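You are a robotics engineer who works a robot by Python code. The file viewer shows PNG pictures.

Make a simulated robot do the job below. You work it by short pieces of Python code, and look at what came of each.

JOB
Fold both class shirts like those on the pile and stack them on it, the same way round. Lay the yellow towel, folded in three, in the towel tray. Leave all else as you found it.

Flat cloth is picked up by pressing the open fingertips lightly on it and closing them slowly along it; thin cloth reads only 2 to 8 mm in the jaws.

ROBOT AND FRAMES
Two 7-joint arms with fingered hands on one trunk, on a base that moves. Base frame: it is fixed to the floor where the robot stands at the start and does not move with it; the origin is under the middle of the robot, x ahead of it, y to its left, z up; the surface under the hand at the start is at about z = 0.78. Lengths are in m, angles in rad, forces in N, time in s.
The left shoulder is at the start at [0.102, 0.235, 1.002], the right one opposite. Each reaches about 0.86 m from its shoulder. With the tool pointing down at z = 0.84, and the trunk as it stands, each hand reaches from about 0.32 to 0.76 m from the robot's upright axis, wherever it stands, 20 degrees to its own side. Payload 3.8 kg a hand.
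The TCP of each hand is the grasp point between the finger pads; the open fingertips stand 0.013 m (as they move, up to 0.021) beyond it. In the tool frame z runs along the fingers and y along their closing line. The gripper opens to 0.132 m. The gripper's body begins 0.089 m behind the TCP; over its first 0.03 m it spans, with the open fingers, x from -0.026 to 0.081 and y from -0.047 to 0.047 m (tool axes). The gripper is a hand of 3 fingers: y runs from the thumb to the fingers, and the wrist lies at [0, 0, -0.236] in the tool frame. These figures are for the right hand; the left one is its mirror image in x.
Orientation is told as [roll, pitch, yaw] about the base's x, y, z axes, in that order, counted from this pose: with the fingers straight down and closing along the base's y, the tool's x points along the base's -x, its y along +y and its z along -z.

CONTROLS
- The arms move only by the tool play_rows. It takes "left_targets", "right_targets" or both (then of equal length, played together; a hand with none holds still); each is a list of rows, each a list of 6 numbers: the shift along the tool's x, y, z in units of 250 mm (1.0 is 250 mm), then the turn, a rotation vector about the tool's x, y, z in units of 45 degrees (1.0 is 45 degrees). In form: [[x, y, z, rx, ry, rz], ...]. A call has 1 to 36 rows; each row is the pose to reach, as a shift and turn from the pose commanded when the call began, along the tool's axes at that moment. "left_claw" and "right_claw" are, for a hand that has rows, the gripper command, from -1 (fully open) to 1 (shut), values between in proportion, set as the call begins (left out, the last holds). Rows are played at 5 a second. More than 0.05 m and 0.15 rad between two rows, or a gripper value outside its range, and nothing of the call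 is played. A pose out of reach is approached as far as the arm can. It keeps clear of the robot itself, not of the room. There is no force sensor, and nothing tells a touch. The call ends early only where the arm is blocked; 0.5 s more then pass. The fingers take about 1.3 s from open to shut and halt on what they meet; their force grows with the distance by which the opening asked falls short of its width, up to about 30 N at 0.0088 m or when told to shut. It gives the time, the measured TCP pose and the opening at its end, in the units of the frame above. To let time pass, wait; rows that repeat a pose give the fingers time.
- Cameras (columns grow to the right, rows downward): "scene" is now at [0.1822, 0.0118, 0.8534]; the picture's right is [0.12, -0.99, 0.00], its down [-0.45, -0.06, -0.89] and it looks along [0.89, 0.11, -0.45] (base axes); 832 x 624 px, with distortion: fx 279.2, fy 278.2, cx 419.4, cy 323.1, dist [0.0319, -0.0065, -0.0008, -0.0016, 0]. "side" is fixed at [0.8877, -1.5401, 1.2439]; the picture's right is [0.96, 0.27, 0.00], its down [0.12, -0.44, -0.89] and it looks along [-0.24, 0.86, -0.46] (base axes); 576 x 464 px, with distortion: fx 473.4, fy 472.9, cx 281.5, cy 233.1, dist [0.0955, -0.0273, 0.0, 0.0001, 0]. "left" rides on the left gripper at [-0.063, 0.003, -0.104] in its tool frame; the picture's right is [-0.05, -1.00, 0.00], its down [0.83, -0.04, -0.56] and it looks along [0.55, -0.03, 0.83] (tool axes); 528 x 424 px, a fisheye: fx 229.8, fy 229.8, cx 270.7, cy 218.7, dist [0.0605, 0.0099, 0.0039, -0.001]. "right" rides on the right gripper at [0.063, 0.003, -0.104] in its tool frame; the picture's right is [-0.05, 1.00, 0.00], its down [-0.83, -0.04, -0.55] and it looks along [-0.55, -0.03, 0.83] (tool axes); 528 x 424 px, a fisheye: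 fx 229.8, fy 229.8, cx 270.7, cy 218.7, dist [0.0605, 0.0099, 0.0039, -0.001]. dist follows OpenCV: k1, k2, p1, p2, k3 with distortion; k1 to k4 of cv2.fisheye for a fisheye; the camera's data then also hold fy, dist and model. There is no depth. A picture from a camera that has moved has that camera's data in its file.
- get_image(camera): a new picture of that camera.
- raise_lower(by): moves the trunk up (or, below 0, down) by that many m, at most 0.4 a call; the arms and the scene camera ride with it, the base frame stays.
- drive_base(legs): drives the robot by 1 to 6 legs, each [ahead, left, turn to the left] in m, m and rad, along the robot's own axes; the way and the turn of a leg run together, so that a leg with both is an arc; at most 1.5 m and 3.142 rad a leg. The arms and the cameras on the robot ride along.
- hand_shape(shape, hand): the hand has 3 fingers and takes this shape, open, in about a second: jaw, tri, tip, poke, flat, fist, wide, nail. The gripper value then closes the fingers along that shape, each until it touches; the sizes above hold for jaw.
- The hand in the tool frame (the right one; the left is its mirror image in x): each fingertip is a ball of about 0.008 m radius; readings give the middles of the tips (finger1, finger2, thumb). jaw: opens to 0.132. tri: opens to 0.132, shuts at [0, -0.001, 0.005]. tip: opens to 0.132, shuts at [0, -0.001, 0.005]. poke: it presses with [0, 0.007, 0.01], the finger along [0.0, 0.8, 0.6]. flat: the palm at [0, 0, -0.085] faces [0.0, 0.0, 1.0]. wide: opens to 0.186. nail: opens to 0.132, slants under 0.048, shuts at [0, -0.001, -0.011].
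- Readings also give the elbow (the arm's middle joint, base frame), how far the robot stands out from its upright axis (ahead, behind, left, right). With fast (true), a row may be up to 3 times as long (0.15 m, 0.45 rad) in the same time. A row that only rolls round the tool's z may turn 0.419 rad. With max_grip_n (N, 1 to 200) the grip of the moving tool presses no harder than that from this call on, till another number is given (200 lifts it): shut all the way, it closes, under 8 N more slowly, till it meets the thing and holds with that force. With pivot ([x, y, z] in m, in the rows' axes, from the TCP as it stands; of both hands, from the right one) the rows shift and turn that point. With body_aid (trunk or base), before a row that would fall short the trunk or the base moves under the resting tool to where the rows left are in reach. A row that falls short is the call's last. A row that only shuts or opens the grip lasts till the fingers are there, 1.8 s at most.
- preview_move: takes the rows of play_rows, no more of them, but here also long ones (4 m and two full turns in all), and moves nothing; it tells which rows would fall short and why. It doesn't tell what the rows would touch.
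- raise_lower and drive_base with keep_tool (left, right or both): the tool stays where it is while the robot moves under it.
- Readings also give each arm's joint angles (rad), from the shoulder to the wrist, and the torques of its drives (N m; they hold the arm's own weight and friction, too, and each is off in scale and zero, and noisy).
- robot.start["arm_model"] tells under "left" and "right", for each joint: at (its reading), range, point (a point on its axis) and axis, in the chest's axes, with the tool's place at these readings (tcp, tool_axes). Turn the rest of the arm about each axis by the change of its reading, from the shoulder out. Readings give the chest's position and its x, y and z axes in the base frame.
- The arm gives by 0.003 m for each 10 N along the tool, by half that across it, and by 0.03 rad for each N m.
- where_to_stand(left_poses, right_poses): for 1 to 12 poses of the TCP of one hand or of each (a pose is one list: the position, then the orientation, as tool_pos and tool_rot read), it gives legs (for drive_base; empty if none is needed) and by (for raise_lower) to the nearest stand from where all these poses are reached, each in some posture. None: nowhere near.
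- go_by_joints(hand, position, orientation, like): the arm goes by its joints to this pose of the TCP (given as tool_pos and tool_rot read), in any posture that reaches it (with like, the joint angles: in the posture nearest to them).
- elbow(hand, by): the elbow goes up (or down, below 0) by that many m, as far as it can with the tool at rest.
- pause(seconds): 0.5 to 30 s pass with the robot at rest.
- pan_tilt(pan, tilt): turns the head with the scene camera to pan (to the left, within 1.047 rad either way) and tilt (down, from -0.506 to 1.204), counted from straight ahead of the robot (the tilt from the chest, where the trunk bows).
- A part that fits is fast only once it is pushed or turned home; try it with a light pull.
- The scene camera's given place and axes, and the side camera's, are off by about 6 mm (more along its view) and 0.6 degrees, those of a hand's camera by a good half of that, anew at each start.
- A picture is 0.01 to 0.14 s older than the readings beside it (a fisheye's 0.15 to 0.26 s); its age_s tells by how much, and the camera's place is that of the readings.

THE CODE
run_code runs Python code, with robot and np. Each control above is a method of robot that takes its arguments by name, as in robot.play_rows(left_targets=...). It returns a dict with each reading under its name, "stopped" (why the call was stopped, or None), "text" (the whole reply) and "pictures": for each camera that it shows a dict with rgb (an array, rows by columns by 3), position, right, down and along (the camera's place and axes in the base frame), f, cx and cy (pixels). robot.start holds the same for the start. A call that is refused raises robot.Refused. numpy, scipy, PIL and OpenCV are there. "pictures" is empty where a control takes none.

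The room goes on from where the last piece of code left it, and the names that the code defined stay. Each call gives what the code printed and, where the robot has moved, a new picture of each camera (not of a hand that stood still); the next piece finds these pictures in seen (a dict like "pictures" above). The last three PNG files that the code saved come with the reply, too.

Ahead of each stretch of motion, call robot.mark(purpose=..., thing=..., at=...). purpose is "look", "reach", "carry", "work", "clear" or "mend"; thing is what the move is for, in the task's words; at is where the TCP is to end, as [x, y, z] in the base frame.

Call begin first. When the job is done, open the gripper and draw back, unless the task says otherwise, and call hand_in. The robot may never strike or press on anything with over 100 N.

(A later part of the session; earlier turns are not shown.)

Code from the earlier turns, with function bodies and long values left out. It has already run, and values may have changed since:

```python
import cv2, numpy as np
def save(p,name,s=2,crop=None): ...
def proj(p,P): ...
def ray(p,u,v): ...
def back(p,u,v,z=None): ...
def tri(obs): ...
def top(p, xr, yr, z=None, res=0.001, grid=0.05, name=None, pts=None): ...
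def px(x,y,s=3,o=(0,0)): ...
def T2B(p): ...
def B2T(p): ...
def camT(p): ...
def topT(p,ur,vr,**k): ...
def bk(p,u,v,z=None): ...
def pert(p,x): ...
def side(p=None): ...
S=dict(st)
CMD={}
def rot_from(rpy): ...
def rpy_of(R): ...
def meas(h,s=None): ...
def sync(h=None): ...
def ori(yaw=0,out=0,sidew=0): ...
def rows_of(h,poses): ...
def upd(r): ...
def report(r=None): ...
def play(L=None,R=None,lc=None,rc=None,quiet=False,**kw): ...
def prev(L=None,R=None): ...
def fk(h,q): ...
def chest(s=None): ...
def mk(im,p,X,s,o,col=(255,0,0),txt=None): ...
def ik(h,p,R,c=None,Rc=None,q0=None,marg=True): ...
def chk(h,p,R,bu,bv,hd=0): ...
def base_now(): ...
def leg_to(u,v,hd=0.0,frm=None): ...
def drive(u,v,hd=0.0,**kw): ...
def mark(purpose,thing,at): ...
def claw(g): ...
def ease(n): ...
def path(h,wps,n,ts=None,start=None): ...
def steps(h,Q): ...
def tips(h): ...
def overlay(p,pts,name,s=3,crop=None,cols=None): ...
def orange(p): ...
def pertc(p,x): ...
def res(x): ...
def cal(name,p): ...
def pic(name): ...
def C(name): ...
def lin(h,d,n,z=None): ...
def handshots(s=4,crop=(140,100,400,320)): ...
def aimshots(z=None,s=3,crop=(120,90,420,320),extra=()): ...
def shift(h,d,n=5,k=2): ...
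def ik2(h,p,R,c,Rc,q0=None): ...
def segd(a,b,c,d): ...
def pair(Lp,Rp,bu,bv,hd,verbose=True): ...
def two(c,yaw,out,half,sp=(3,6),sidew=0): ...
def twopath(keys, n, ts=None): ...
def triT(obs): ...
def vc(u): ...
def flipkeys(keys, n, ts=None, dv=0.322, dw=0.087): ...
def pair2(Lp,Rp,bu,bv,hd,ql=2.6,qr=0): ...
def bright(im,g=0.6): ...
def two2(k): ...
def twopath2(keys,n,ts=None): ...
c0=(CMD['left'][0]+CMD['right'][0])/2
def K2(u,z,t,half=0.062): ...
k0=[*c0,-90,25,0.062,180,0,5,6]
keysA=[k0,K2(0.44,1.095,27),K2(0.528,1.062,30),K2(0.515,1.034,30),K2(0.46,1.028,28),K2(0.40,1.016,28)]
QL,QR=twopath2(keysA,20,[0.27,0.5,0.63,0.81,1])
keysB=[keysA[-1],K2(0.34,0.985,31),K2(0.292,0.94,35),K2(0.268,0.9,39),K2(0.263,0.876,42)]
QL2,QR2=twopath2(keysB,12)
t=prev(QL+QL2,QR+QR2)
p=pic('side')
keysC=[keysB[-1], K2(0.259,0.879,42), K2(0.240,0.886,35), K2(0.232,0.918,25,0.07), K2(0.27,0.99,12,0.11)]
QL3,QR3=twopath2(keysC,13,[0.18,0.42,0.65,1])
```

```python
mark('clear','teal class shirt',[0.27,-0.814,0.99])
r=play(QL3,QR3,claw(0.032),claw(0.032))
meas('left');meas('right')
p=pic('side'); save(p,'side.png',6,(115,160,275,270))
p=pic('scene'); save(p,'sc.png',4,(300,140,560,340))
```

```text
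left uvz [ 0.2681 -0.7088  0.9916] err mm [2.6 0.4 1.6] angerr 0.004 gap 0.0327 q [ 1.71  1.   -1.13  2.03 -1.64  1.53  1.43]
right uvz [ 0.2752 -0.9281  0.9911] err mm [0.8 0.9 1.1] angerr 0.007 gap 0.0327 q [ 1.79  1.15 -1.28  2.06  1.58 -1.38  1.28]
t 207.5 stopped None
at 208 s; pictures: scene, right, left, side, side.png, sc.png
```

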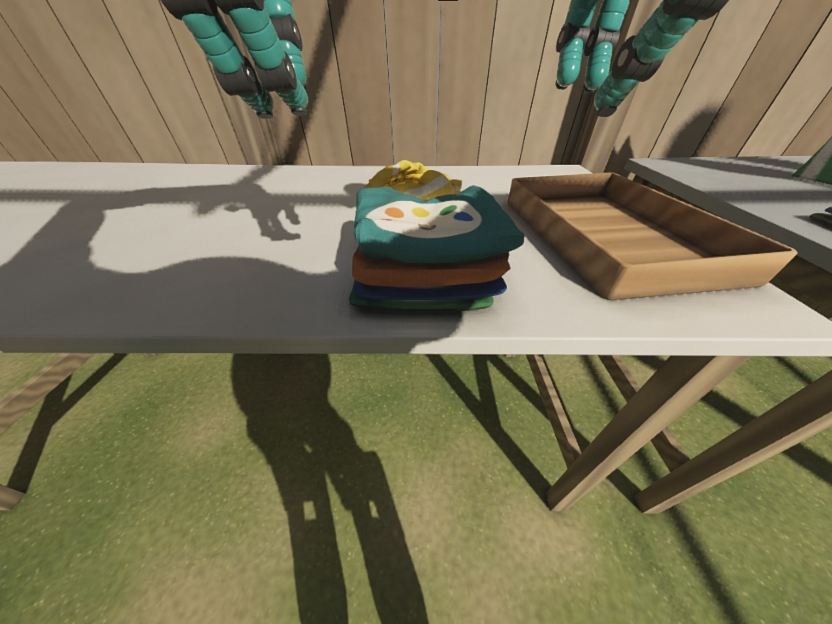

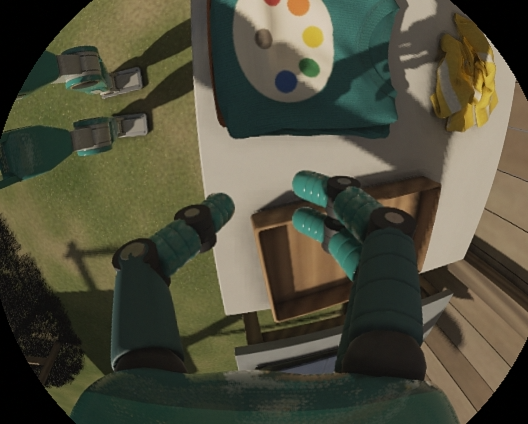

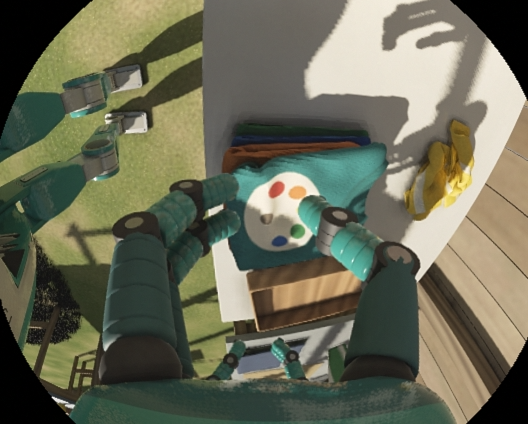

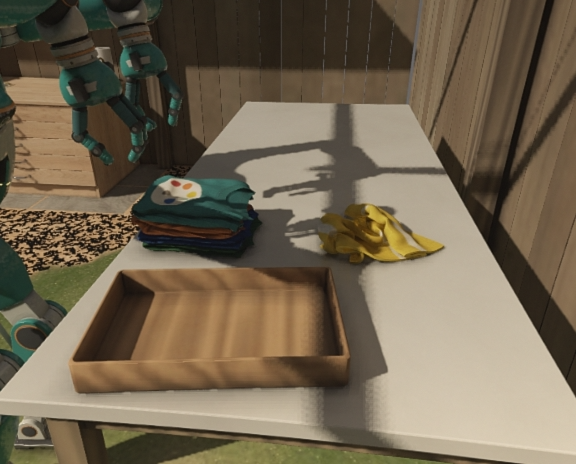

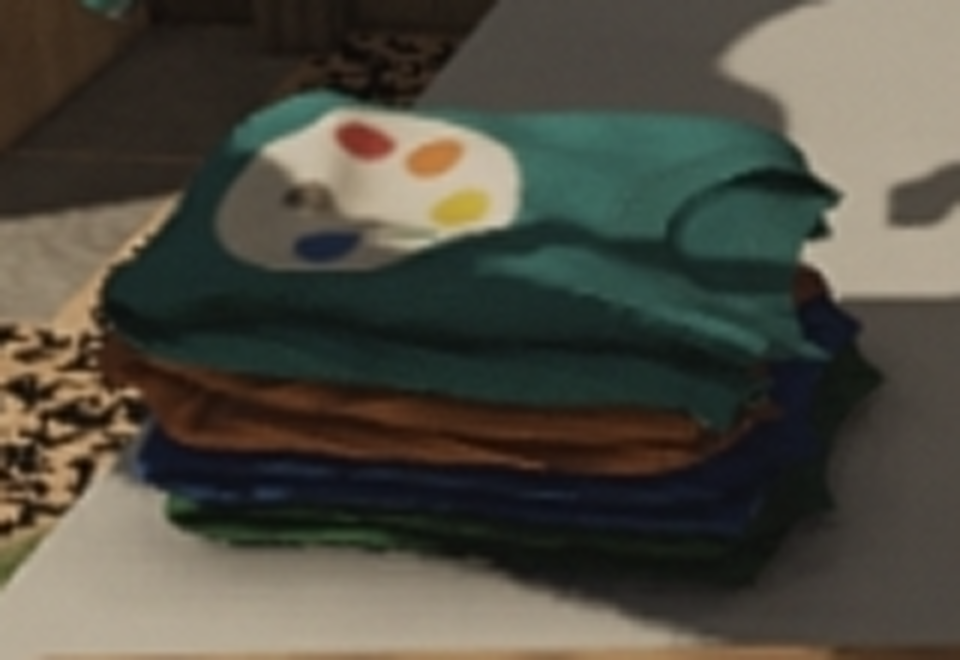

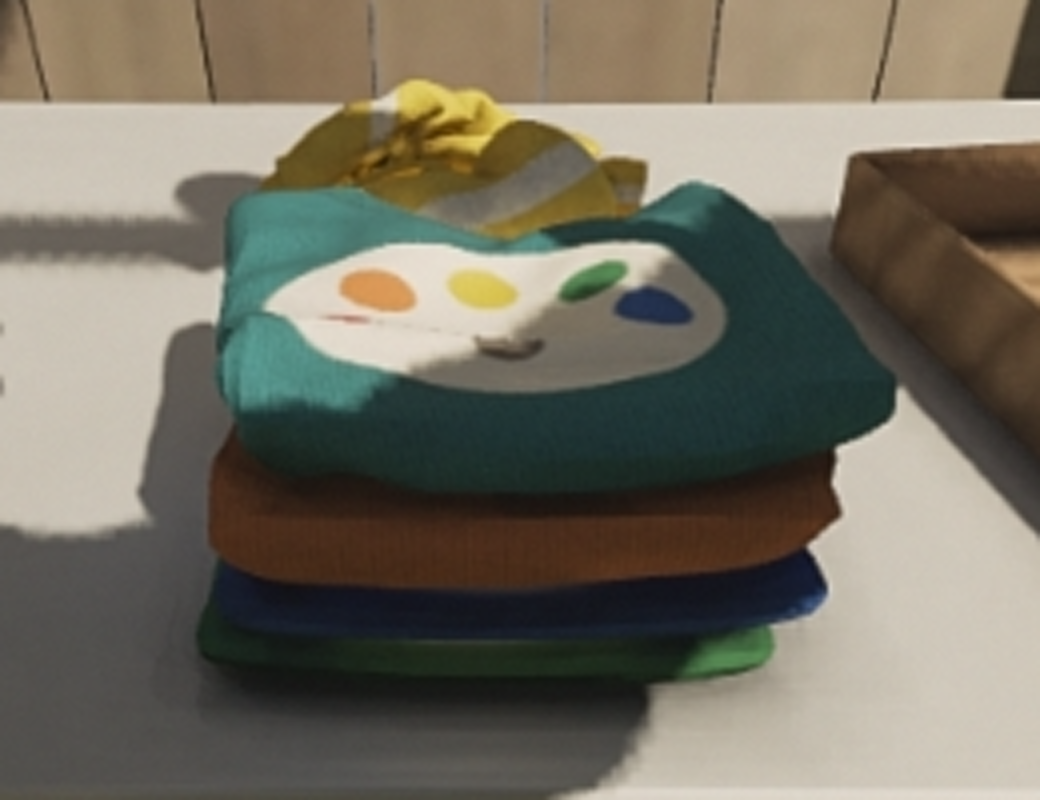

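```python
pl=pic('left'); pr=pic('right'); ps=pic('side'); pc=pic('scene')
a=topT(pl,(0.2,0.55),(-0.98,-0.65),res=0.0006,z=0.862,grid=0.05,name='a.png')
b=topT(pr,(0.2,0.55),(-0.98,-0.65),res=0.0006,z=0.862,grid=0.05,name='b.png')
save(ps,'side.png',7,(310,185,455,275))
```

```text
at 208 s; pictures: a.png, b.png, side.png
```

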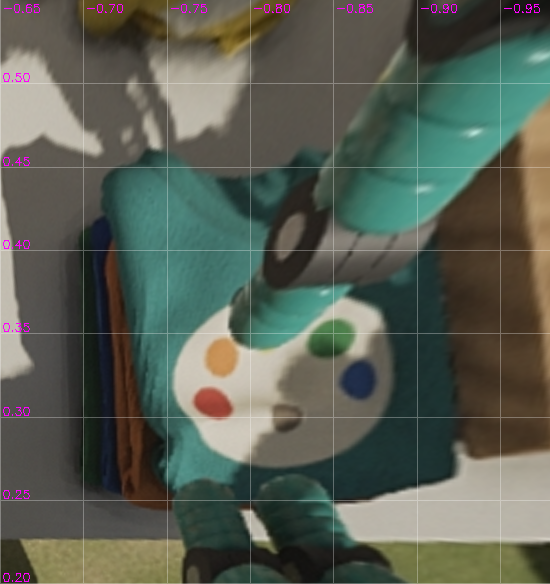

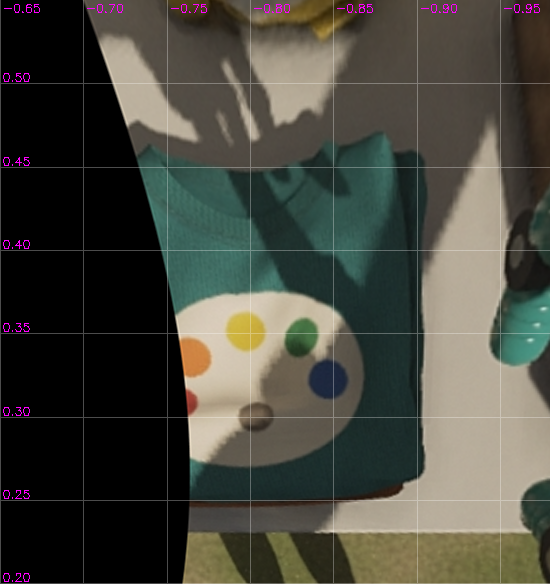

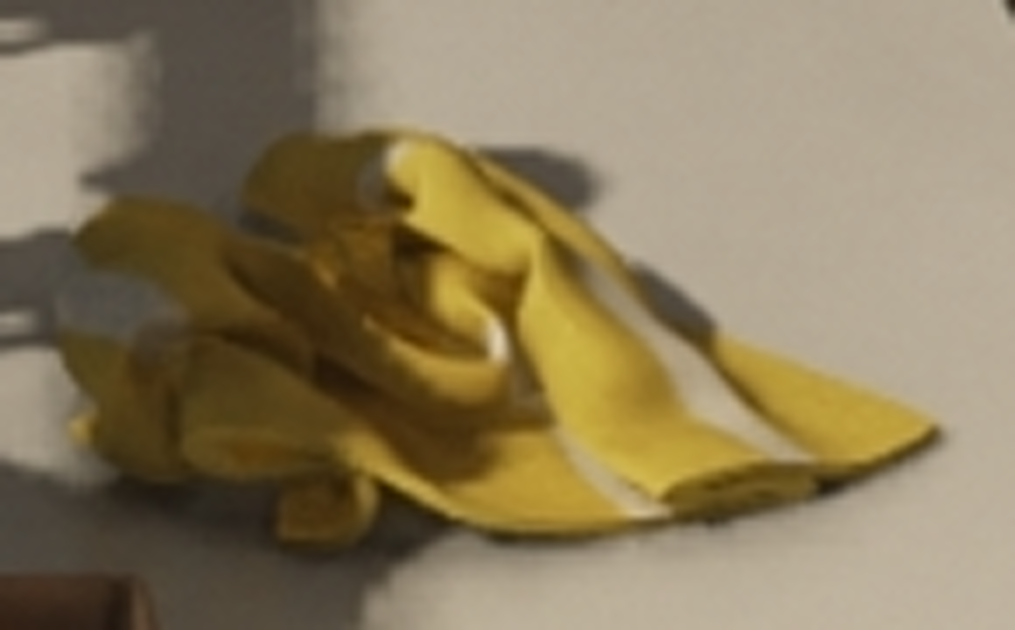

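```python
save(pl,'a.png',7,(385,105,495,235))
save(pr,'b.png',7,(415,0,520,145))
topT(ps,(0.55,0.95),(-1.0,-0.55),res=0.0005,z=0.781,grid=0.05,name='c.png');
import inspect
```

```text
at 208 s; pictures: a.png, b.png, c.png
```

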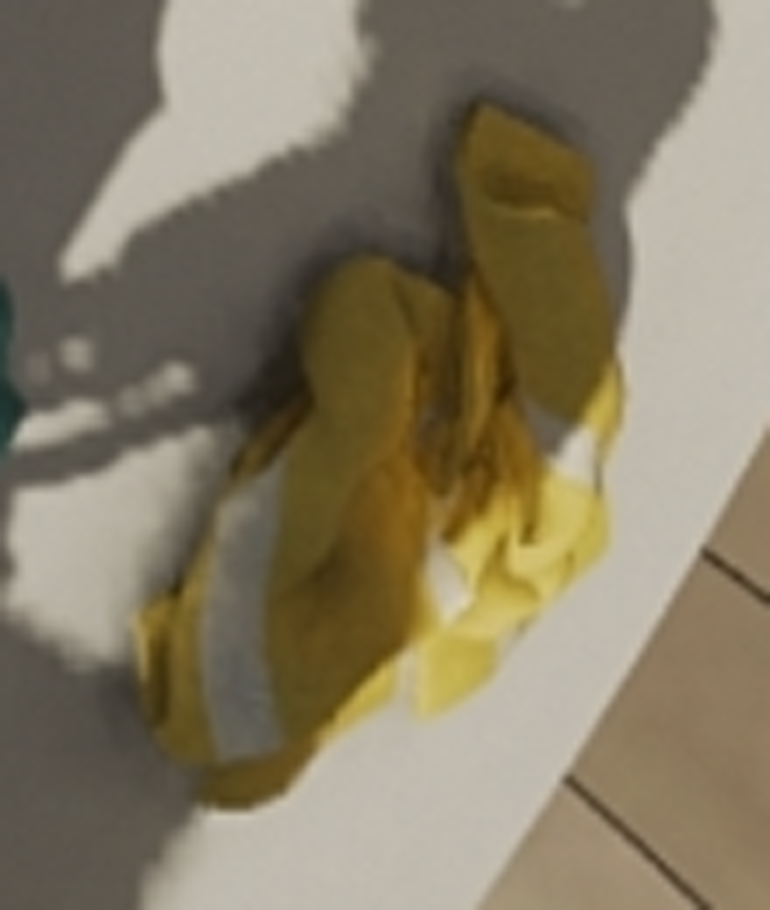

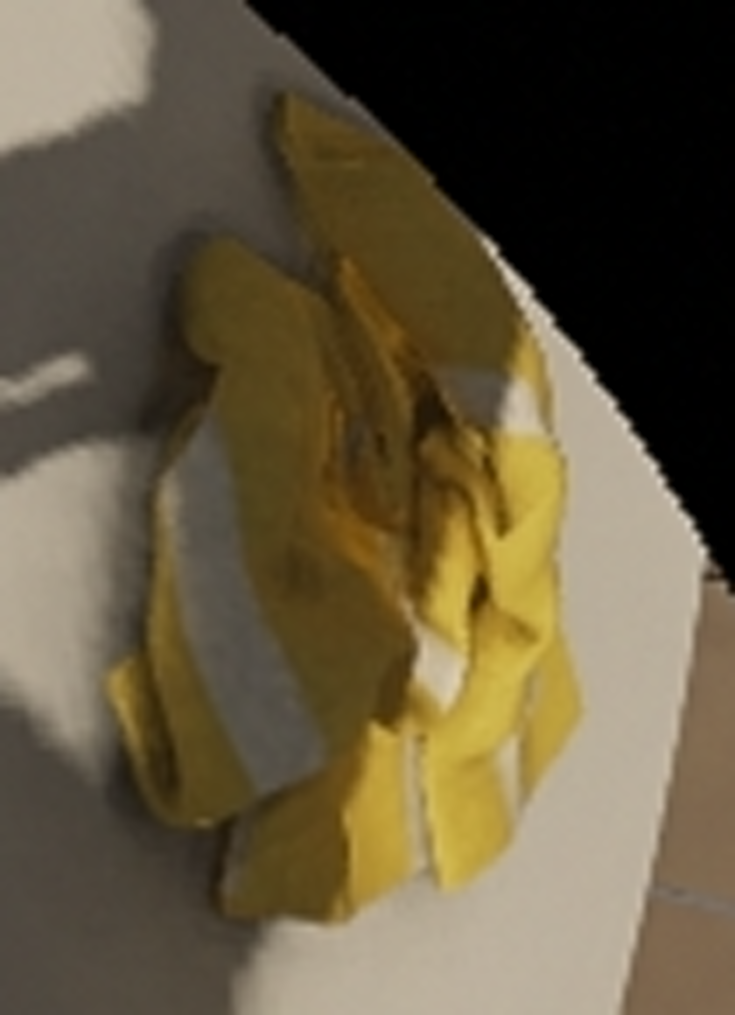

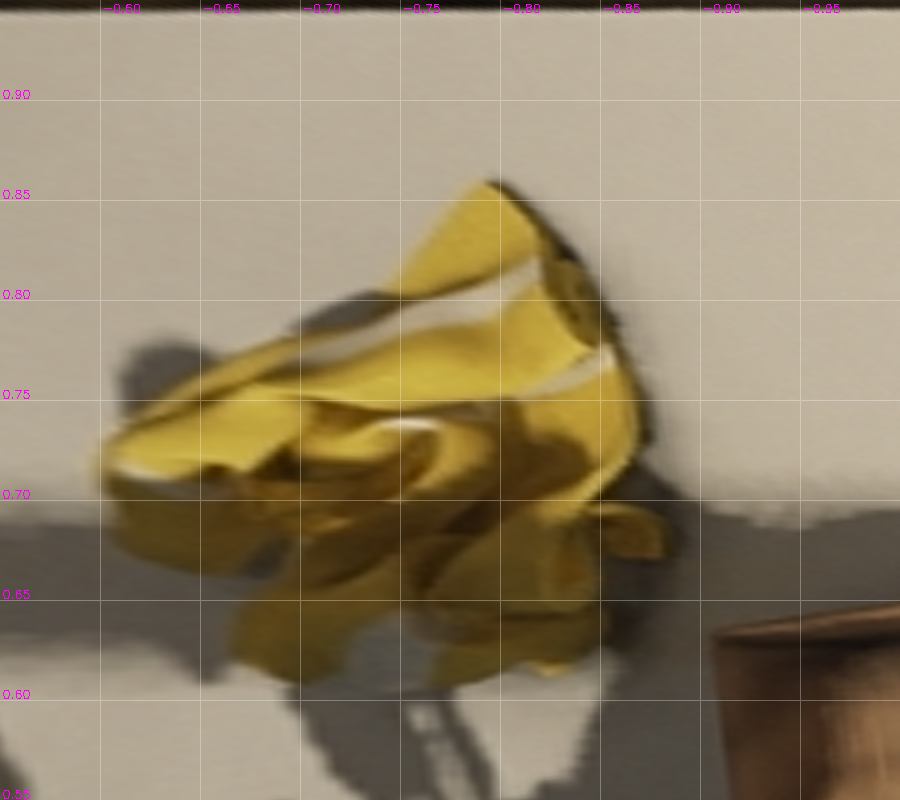

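```python
print({k:S[k] for k in S if 'stand' in k or 'extent' in k or 'out' in k})
mark('reach','yellow towel',[0.58,-0.66,0.99])
r=drive(0.115,-0.54,0.0)
meas('left');meas('right')
pl=pic('left'); pr=pic('right'); pc=pic('scene')
save(pl,'a.png',2);save(pr,'b.png',2)
```

```text
{'stands out': [0.515, 0.28, 0.463, 0.497], "left joints allow a turn about the tool's z of": [4.363, -1.571], "right joints allow a turn about the tool's z of": [1.571, -4.189]}
base [ 0.1271 -0.5429 -0.0124] stopped None
at 211 s; pictures: scene, right, left, side, a.png, b.png
```

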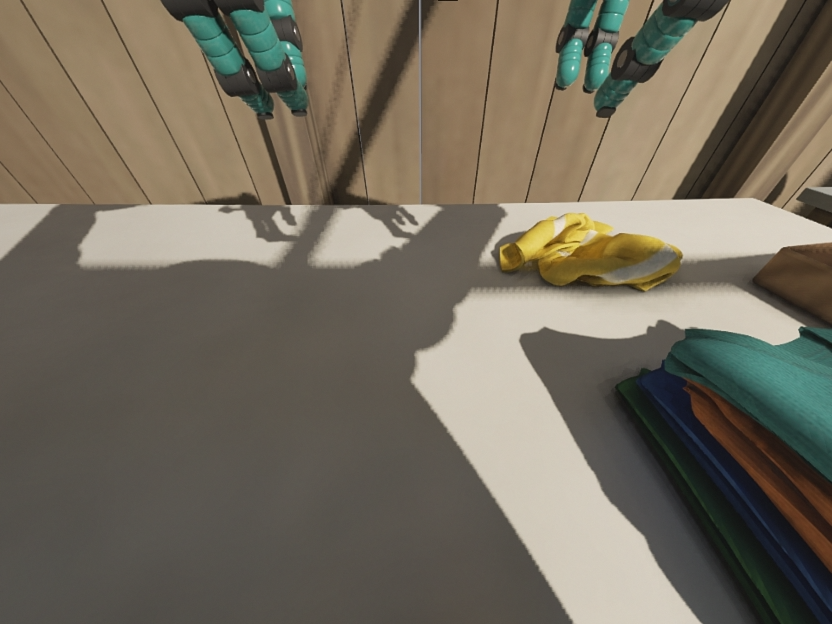

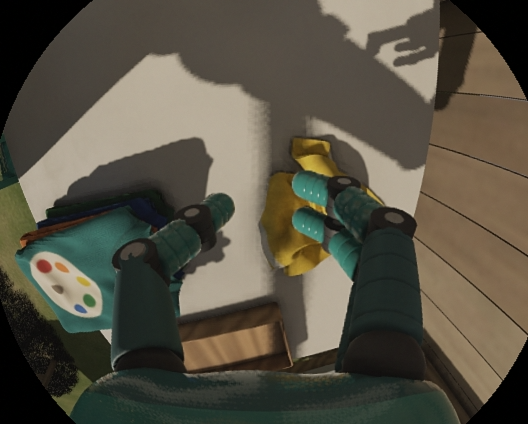

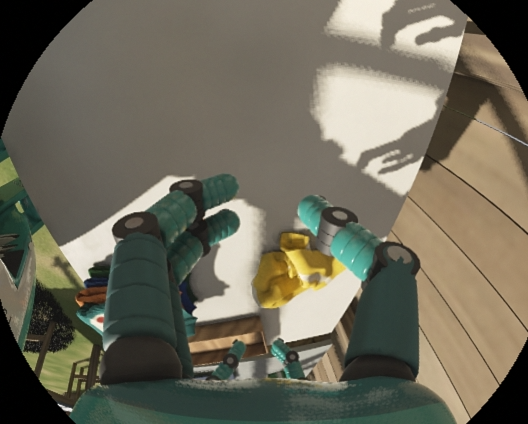

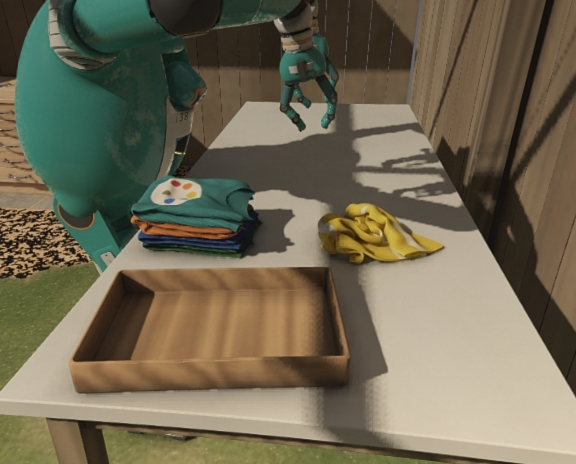

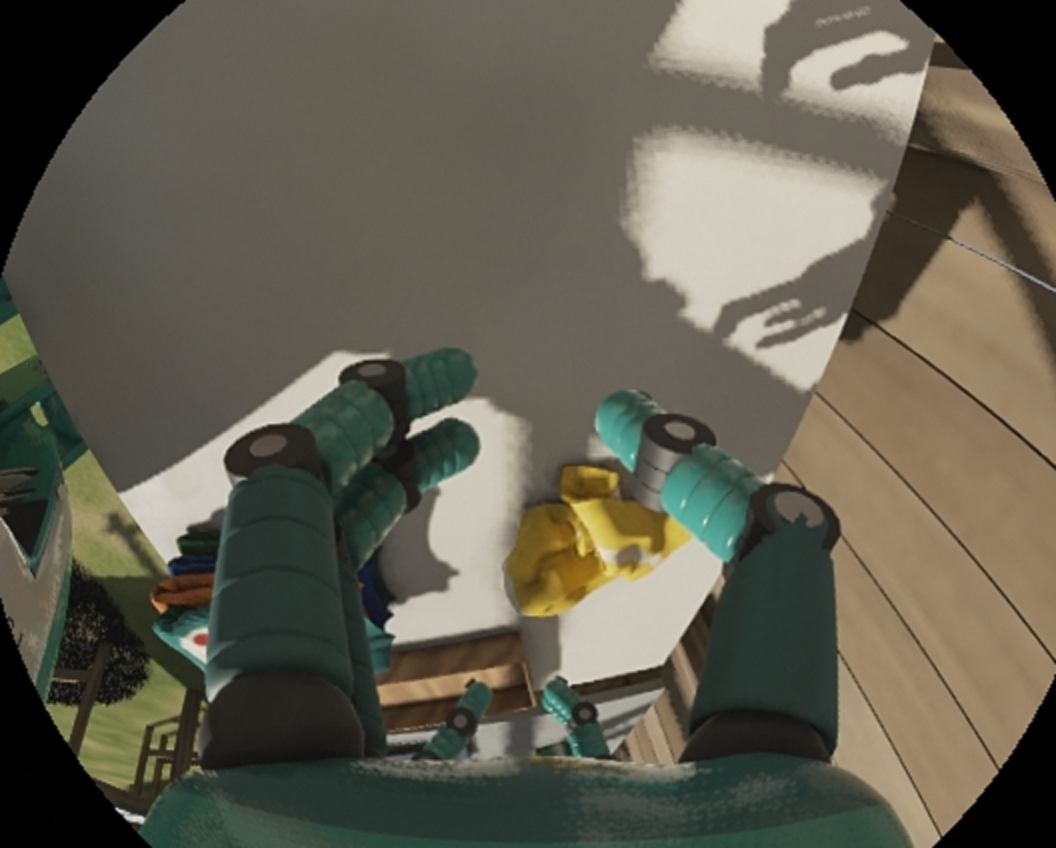

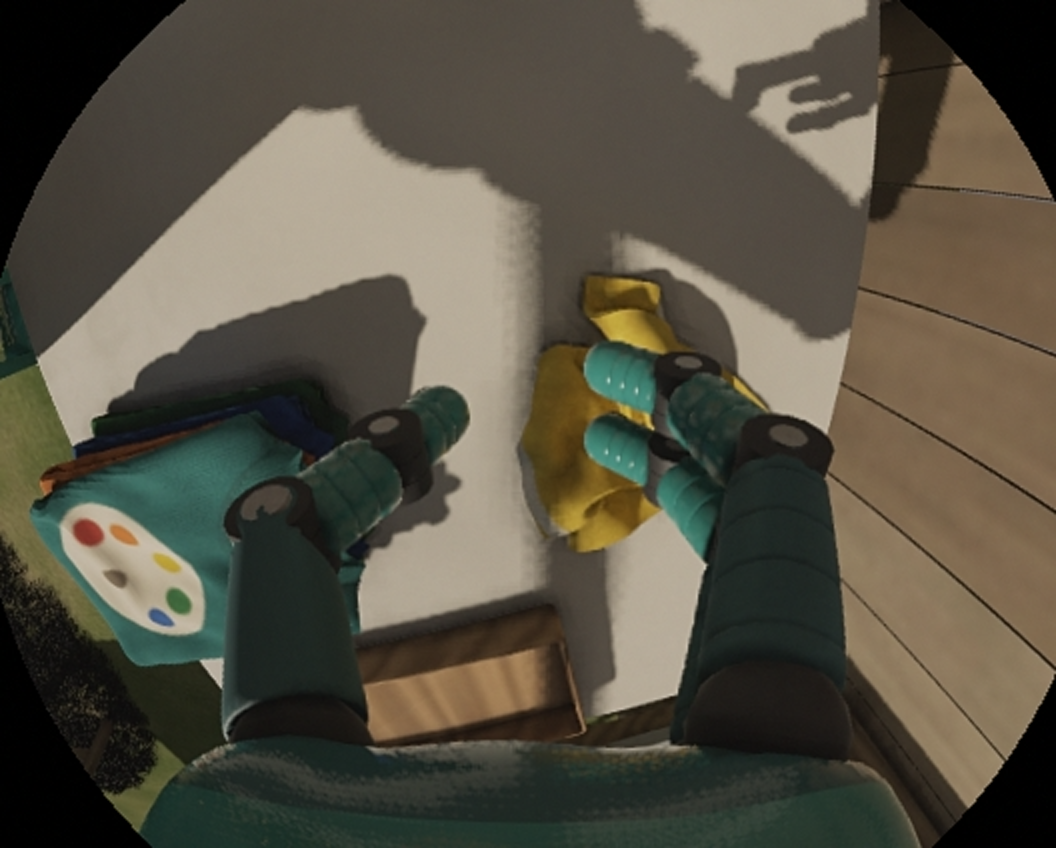

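```python
def avgpic(name,n=6):
    ps=[pic(name) for _ in range(n)]
    p=dict(ps[0]); p['rgb']=np.mean([q['rgb'].astype(float) for q in ps],0).round().astype(np.uint8); return p
pl=avgpic('left');pr=avgpic('right');pc=avgpic('scene');ps=avgpic('side')
save(pl,'a.png',9,(240,215,365,320));save(pr,'b.png',7,(250,125,400,285));save(pc,'c.png',6,(485,195,700,305))
```

```text
at 211 s; pictures: a.png, b.png, c.png
```

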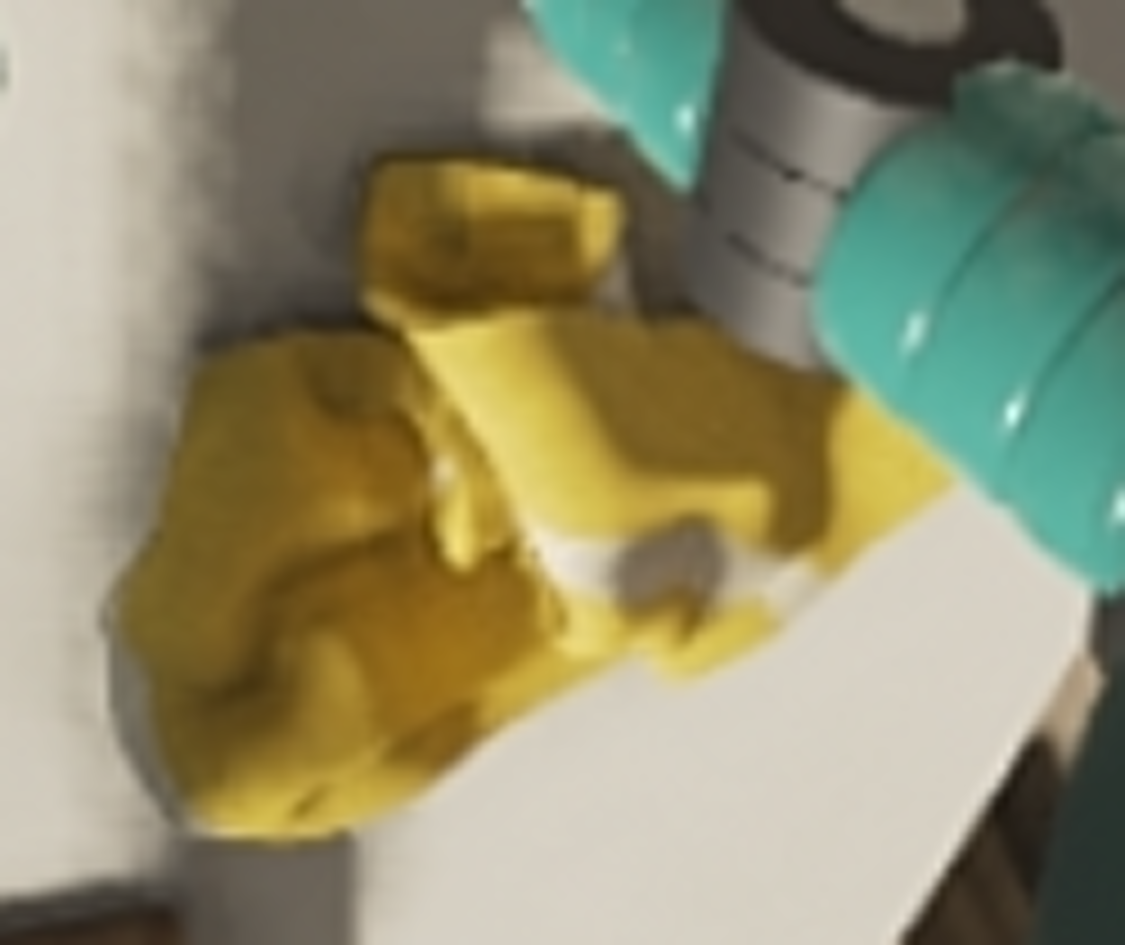

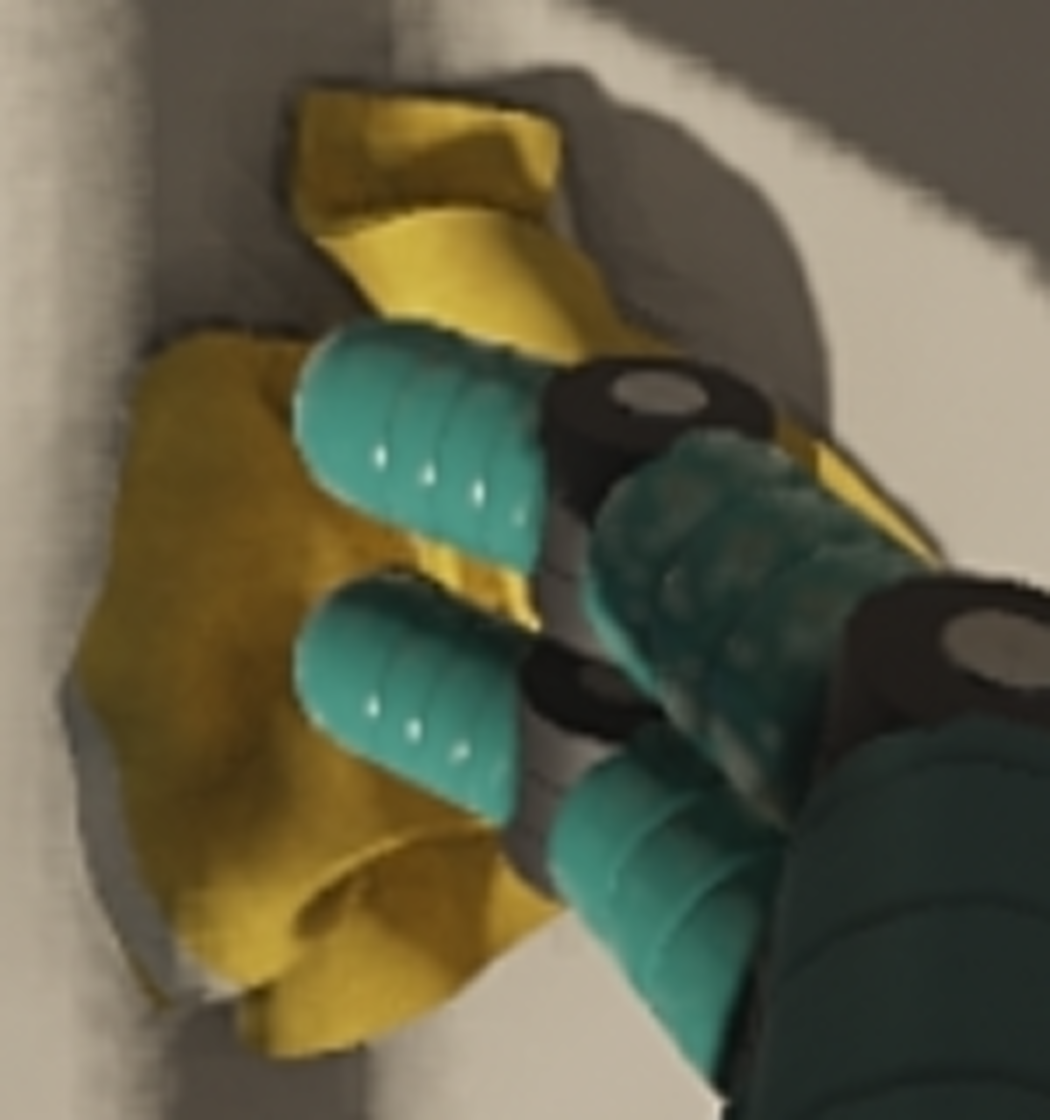

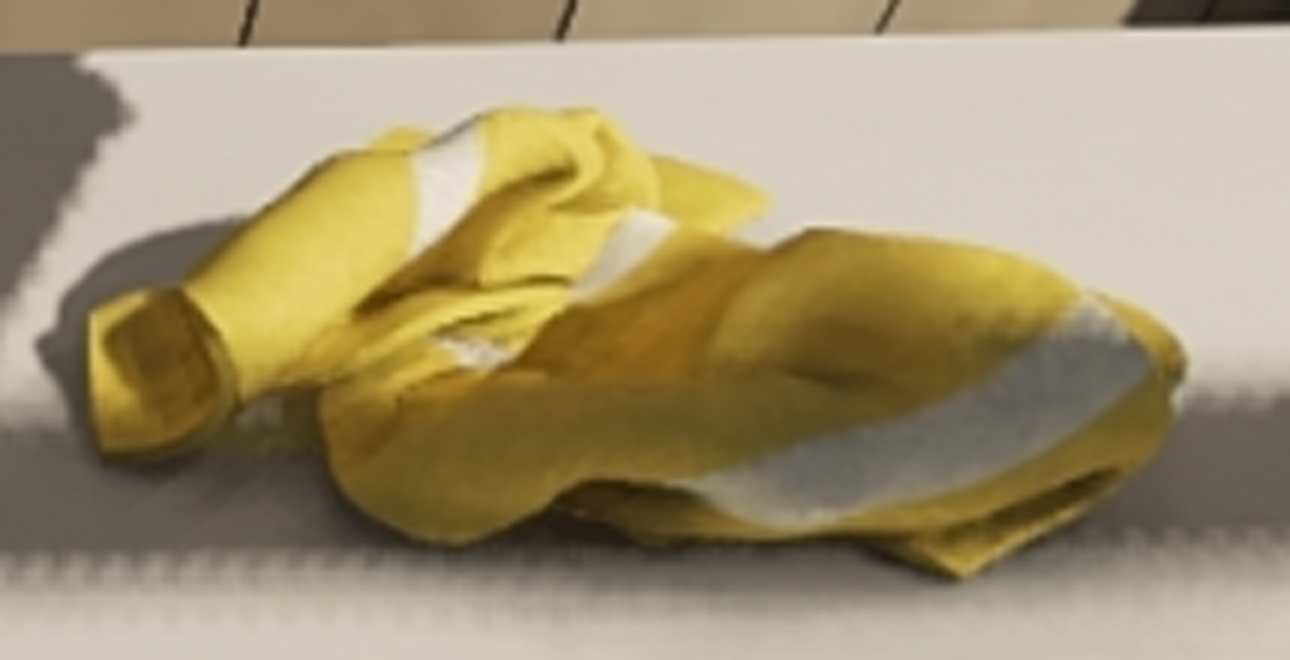

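```python
def P(x,y,s,o): return (o[0]+(x+0.5)/s-0.5,o[1]+(y+0.5)/s-0.5)
oL,oR,oC=(240,215),(250,125),(485,195)
def t3(l=None,r=None,c=None):
    obs=[]
    if l: obs.append((pl,*P(*l,9,oL)))
    if r: obs.append((pr,*P(*r,7,oR)))
    if c: obs.append((pc,*P(*c,6,oC)))
    return triT(obs)
print('B tip',t3((620,197),(556,122),(90,318)))
print('lip near bend',t3((378,162),(305,93),(105,458)))
print('top lip near',t3((410,332),(322,243),(235,385)))
print('top lip top',t3((540,315),(470,208),(182,290)))
print('curl back',t3((608,258),(556,190),(140,296)))
print('A side',bk(ps,443.8,246.5,0.781), bk(ps,443.8,246.5,0.786))
print('A scene',bk(pc,*P(768,200,6,oC),0.781),bk(pc,*P(768,200,6,oC),0.786))
print('A tri',triT([(ps,443.8,246.3),(pc,*P(768,200,6,oC))]))
print('C',bk(pc,*P(962,578,6,oC),0.781))
bu,bv,hd=base_now()
for t in (0,8,12,16,20):
    chk('right',np.array([0.838,-0.79,0.793]),ori(0,t,0),bu,bv,np.degrees(hd))
topT(pr,(0.6,0.9),(-0.9,-0.58),res=0.0004,z=0.783,grid=0.02,name='a.png');
topT(ps,(0.7,0.9),(-0.9,-0.68),res=0.0003,z=0.783,grid=0.02,name='b.png');
```

```text
B tip (array([ 0.7125, -0.6711,  0.7964]), [[0.3, -1.3], [-1.3, 1.2], [0.1, -1.6]])
lip near bend (array([ 0.6615, -0.6648,  0.7861]), [[0.4, -0.9], [-1.3, 1.2], [-0.2, -1.1]])
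top lip near (array([ 0.662 , -0.6916,  0.8064]), [[-1.7, -2.0], [1.1, 1.2], [0.7, -2.3]])
top lip top (array([ 0.6883, -0.6838,  0.8153]), [[-0.8, -1.2], [0.4, 0.9], [0.2, -1.3]])
curl back (array([ 0.71  , -0.6828,  0.8031]), [[0.5, -1.1], [-1.2, 0.4], [0.9, -1.3]])
A side [ 0.85920186 -0.79795527  0.781     ] [ 0.85672197 -0.80730562  0.786     ]
A scene [ 0.80324669 -0.89524496  0.781     ] [ 0.79211213 -0.88717714  0.786     ]
A tri (array([ 0.8212, -0.8887,  0.8029]), [[-10.4, 12.4], [-3.1, -16.2]])
C [ 0.61309001 -0.83822015  0.781     ]
right [ 0.838 -0.79   0.793] ep 0.022 er 0.12 q [ 1.61  0.41 -1.43  0.19  1.69 -1.22 -1.48] minmarg j4 0.16 elbow [ 0.5  -0.79  1.1 ]
right [ 0.838 -0.79   0.793] ep 0.008 er 0.04 q [ 1.59  0.4  -1.24  0.19  1.5  -1.17 -1.48] minmarg j4 0.16 elbow [ 0.5  -0.79  1.09]
right [ 0.838 -0.79   0.793] ep 0.001 er 0.01 q [ 1.57  0.4  -1.14  0.21  1.4  -1.15 -1.47] minmarg j4 0.17 elbow [ 0.49 -0.79  1.09]
right [ 0.838 -0.79   0.793] ep 0.000 er 0.00 q [ 1.47  0.56 -1.07  0.59  1.24 -1.14 -1.25] minmarg j4 0.55 elbow [ 0.48 -0.85  1.08]
right [ 0.838 -0.79   0.793] ep 0.000 er 0.00 q [ 1.42  0.64 -1.09  0.77  1.19 -1.08 -1.13] minmarg j4 0.74 elbow [ 0.48 -0.87  1.07]
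at 211 s; pictures: a.png, b.png
```

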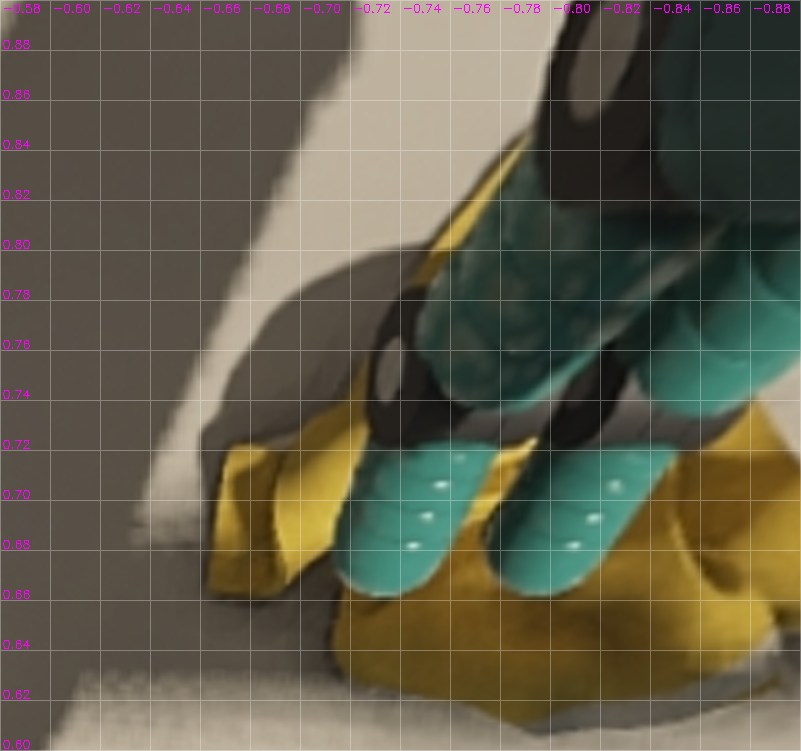

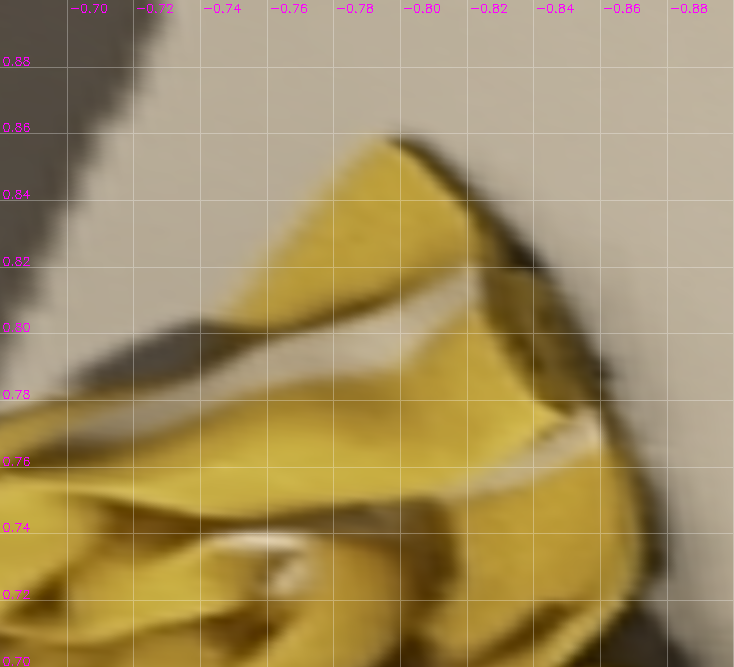

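```python
RA=ori(-14,15,0); RB=ori(90,0,-12)
pA=np.array([0.833,-0.801,0.822]); pB=np.array([0.709,-0.655,0.806])
bu,bv,hd=base_now()
pair((np.array([0.709,-0.679,0.7955]),RB),(np.array([0.833,-0.801,0.796]),RA),bu,bv,np.degrees(hd))
sync()
QL=path('left',[([0.68,-0.58,0.88],ori(90,2,-9)),(pB,RB)],15)
QR=path('right',[([0.80,-0.775,0.915],ori(-35,15,0)),(pA,RA)],15)
print(steps('left',QL),steps('right',QR))
t=prev(QL,QR);print(t[:300])
if t.startswith('every'):
    mark('reach','yellow towel',pA)
    r=play(QL,QR,claw(0.028),claw(0.028))
    aimshots(0.781,s=3,extra=[T2B([0.7125,-0.6711,0.7964])] if False else ())
```

```text
ep 0.006 0.000 marg L j4 0.16 R j4 0.58 arms 0.175 head 0.162
(np.float64(0.0265), 0.026) (np.float64(0.0308), 0.118)
every row is in reach
left fingertips at the last pose, as now bent (base frame): [[0.78, -0.526, 0.798], [0.784, -0.549, 0.803], [0.831, -0.53, 0.802]]
right fingertips at the last pose, as now bent (base frame): [[0.943, -0.632, 0.817], [0.966, -0.634, 0.823], [0.95, -0.681, 0.818]]
left uvz [ 0.7092 -0.6562  0.8053] err mm [ 0.2 -1.2 -0.7] angerr 0.003 gap 0.0297 q [ 1.7  -0.02 -1.2   0.31 -1.6   1.26  0.64]
right uvz [ 0.8341 -0.8002  0.8228] err mm [1.1 0.8 0.8] angerr 0.005 gap 0.0271 q [ 1.58  0.63 -1.33  0.6   1.5  -1.13 -1.01]
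t 214.3 stopped None
at 214 s; pictures: scene, right, left, side, hands.png
```

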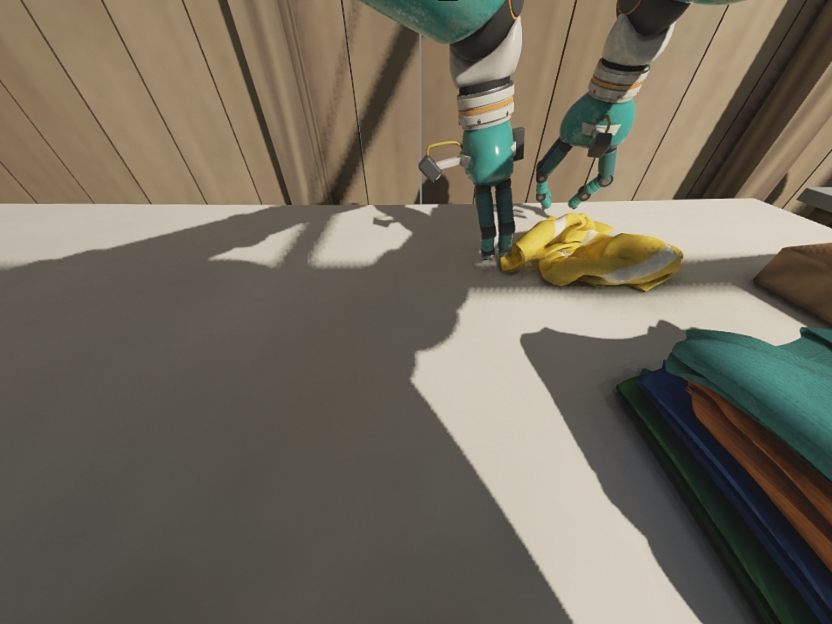

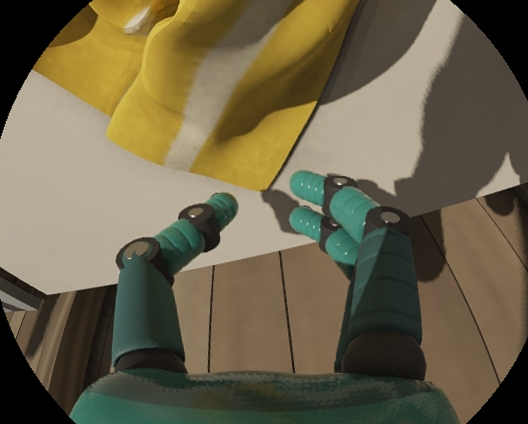

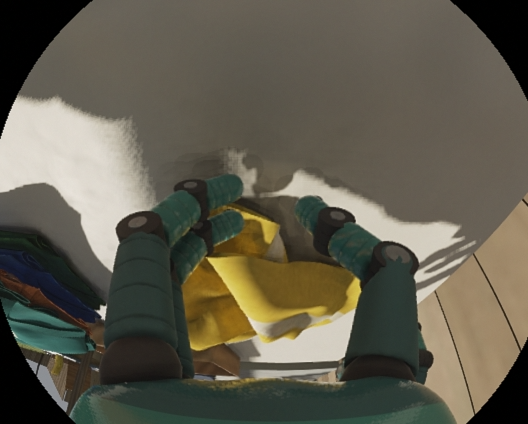

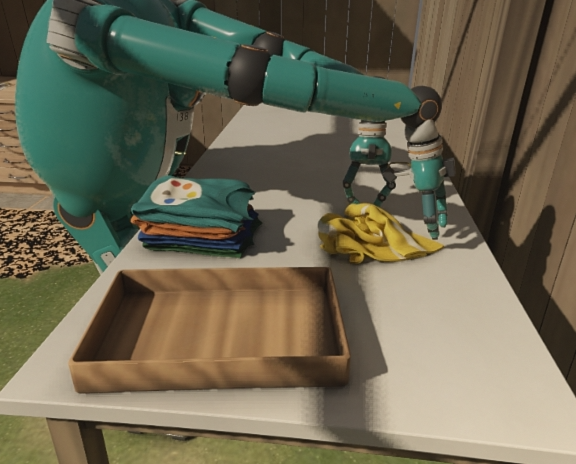

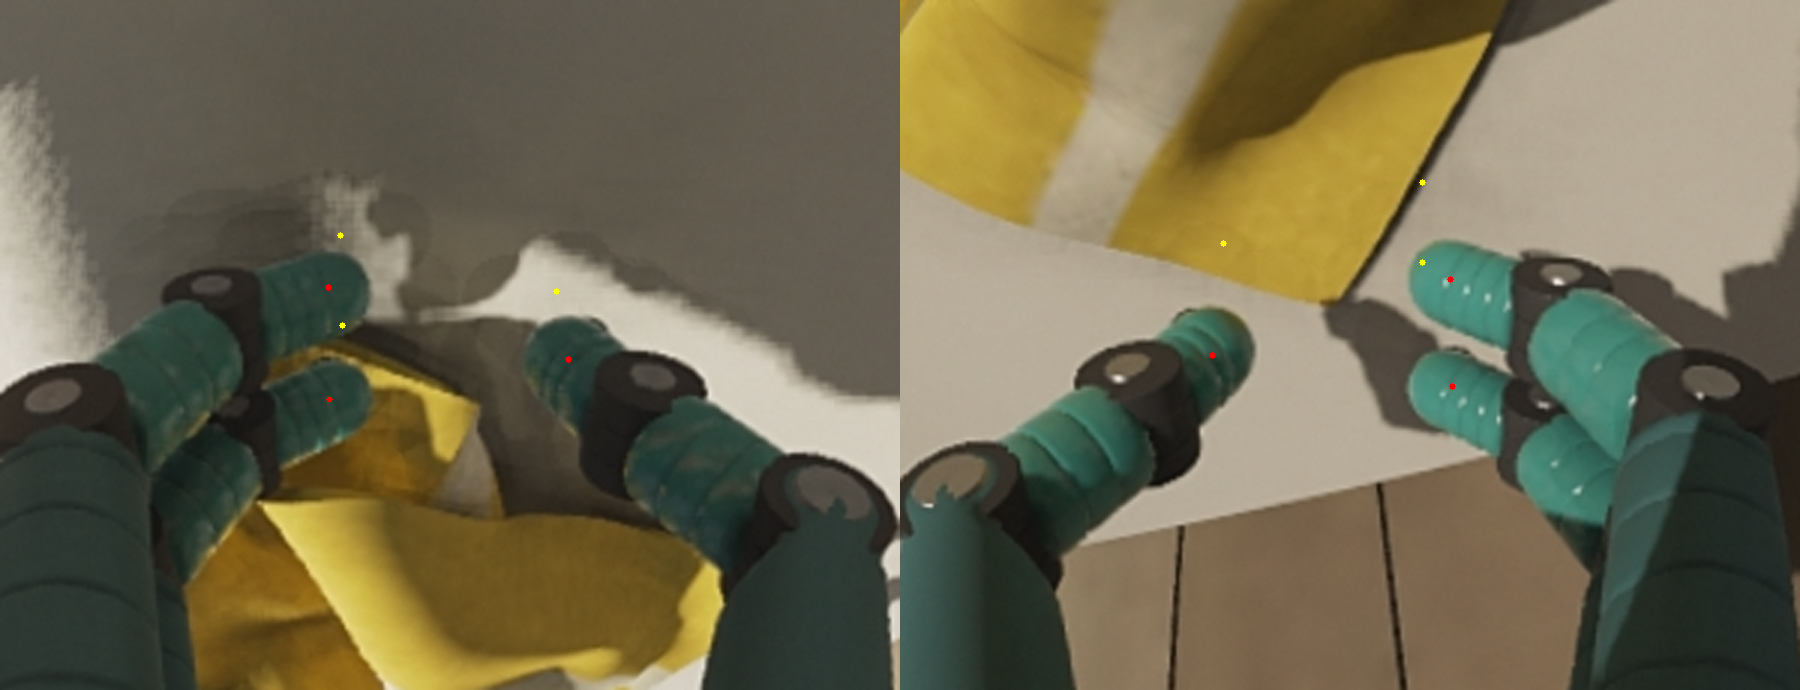

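```python
pl2=avgpic('left');pr2=avgpic('right');pc2=avgpic('scene')
save(bright(pl2['rgb'],1.3) if False else pl2,'a.png',9,(200,180,330,300))
topT(pr2,(0.76,0.89),(-0.88,-0.72),res=0.0002,z=0.782,grid=0.01,name='b.png');
save(pc2,'c.png',10,(470,205,570,290))
print(tips('left'),tips('right'))
print('A',triT([(pr2,263.5,190.5),(ps,443.8,246.3)]))
```

```text
[[ 0.6875548  -0.64603407  0.7979591 ]
 [ 0.68684823 -0.6697433   0.80329233]
 [ 0.73234737 -0.65744455  0.80204771]] [[ 0.83017467 -0.77469769  0.81503468]
 [ 0.85212499 -0.77966639  0.82151969]
 [ 0.8304074  -0.82215703  0.81754198]]
A (array([ 0.8566, -0.8037,  0.7836]), [[0.7, 1.7], [-0.6, 0.4]])
at 214 s; pictures: a.png, b.png, c.png
```

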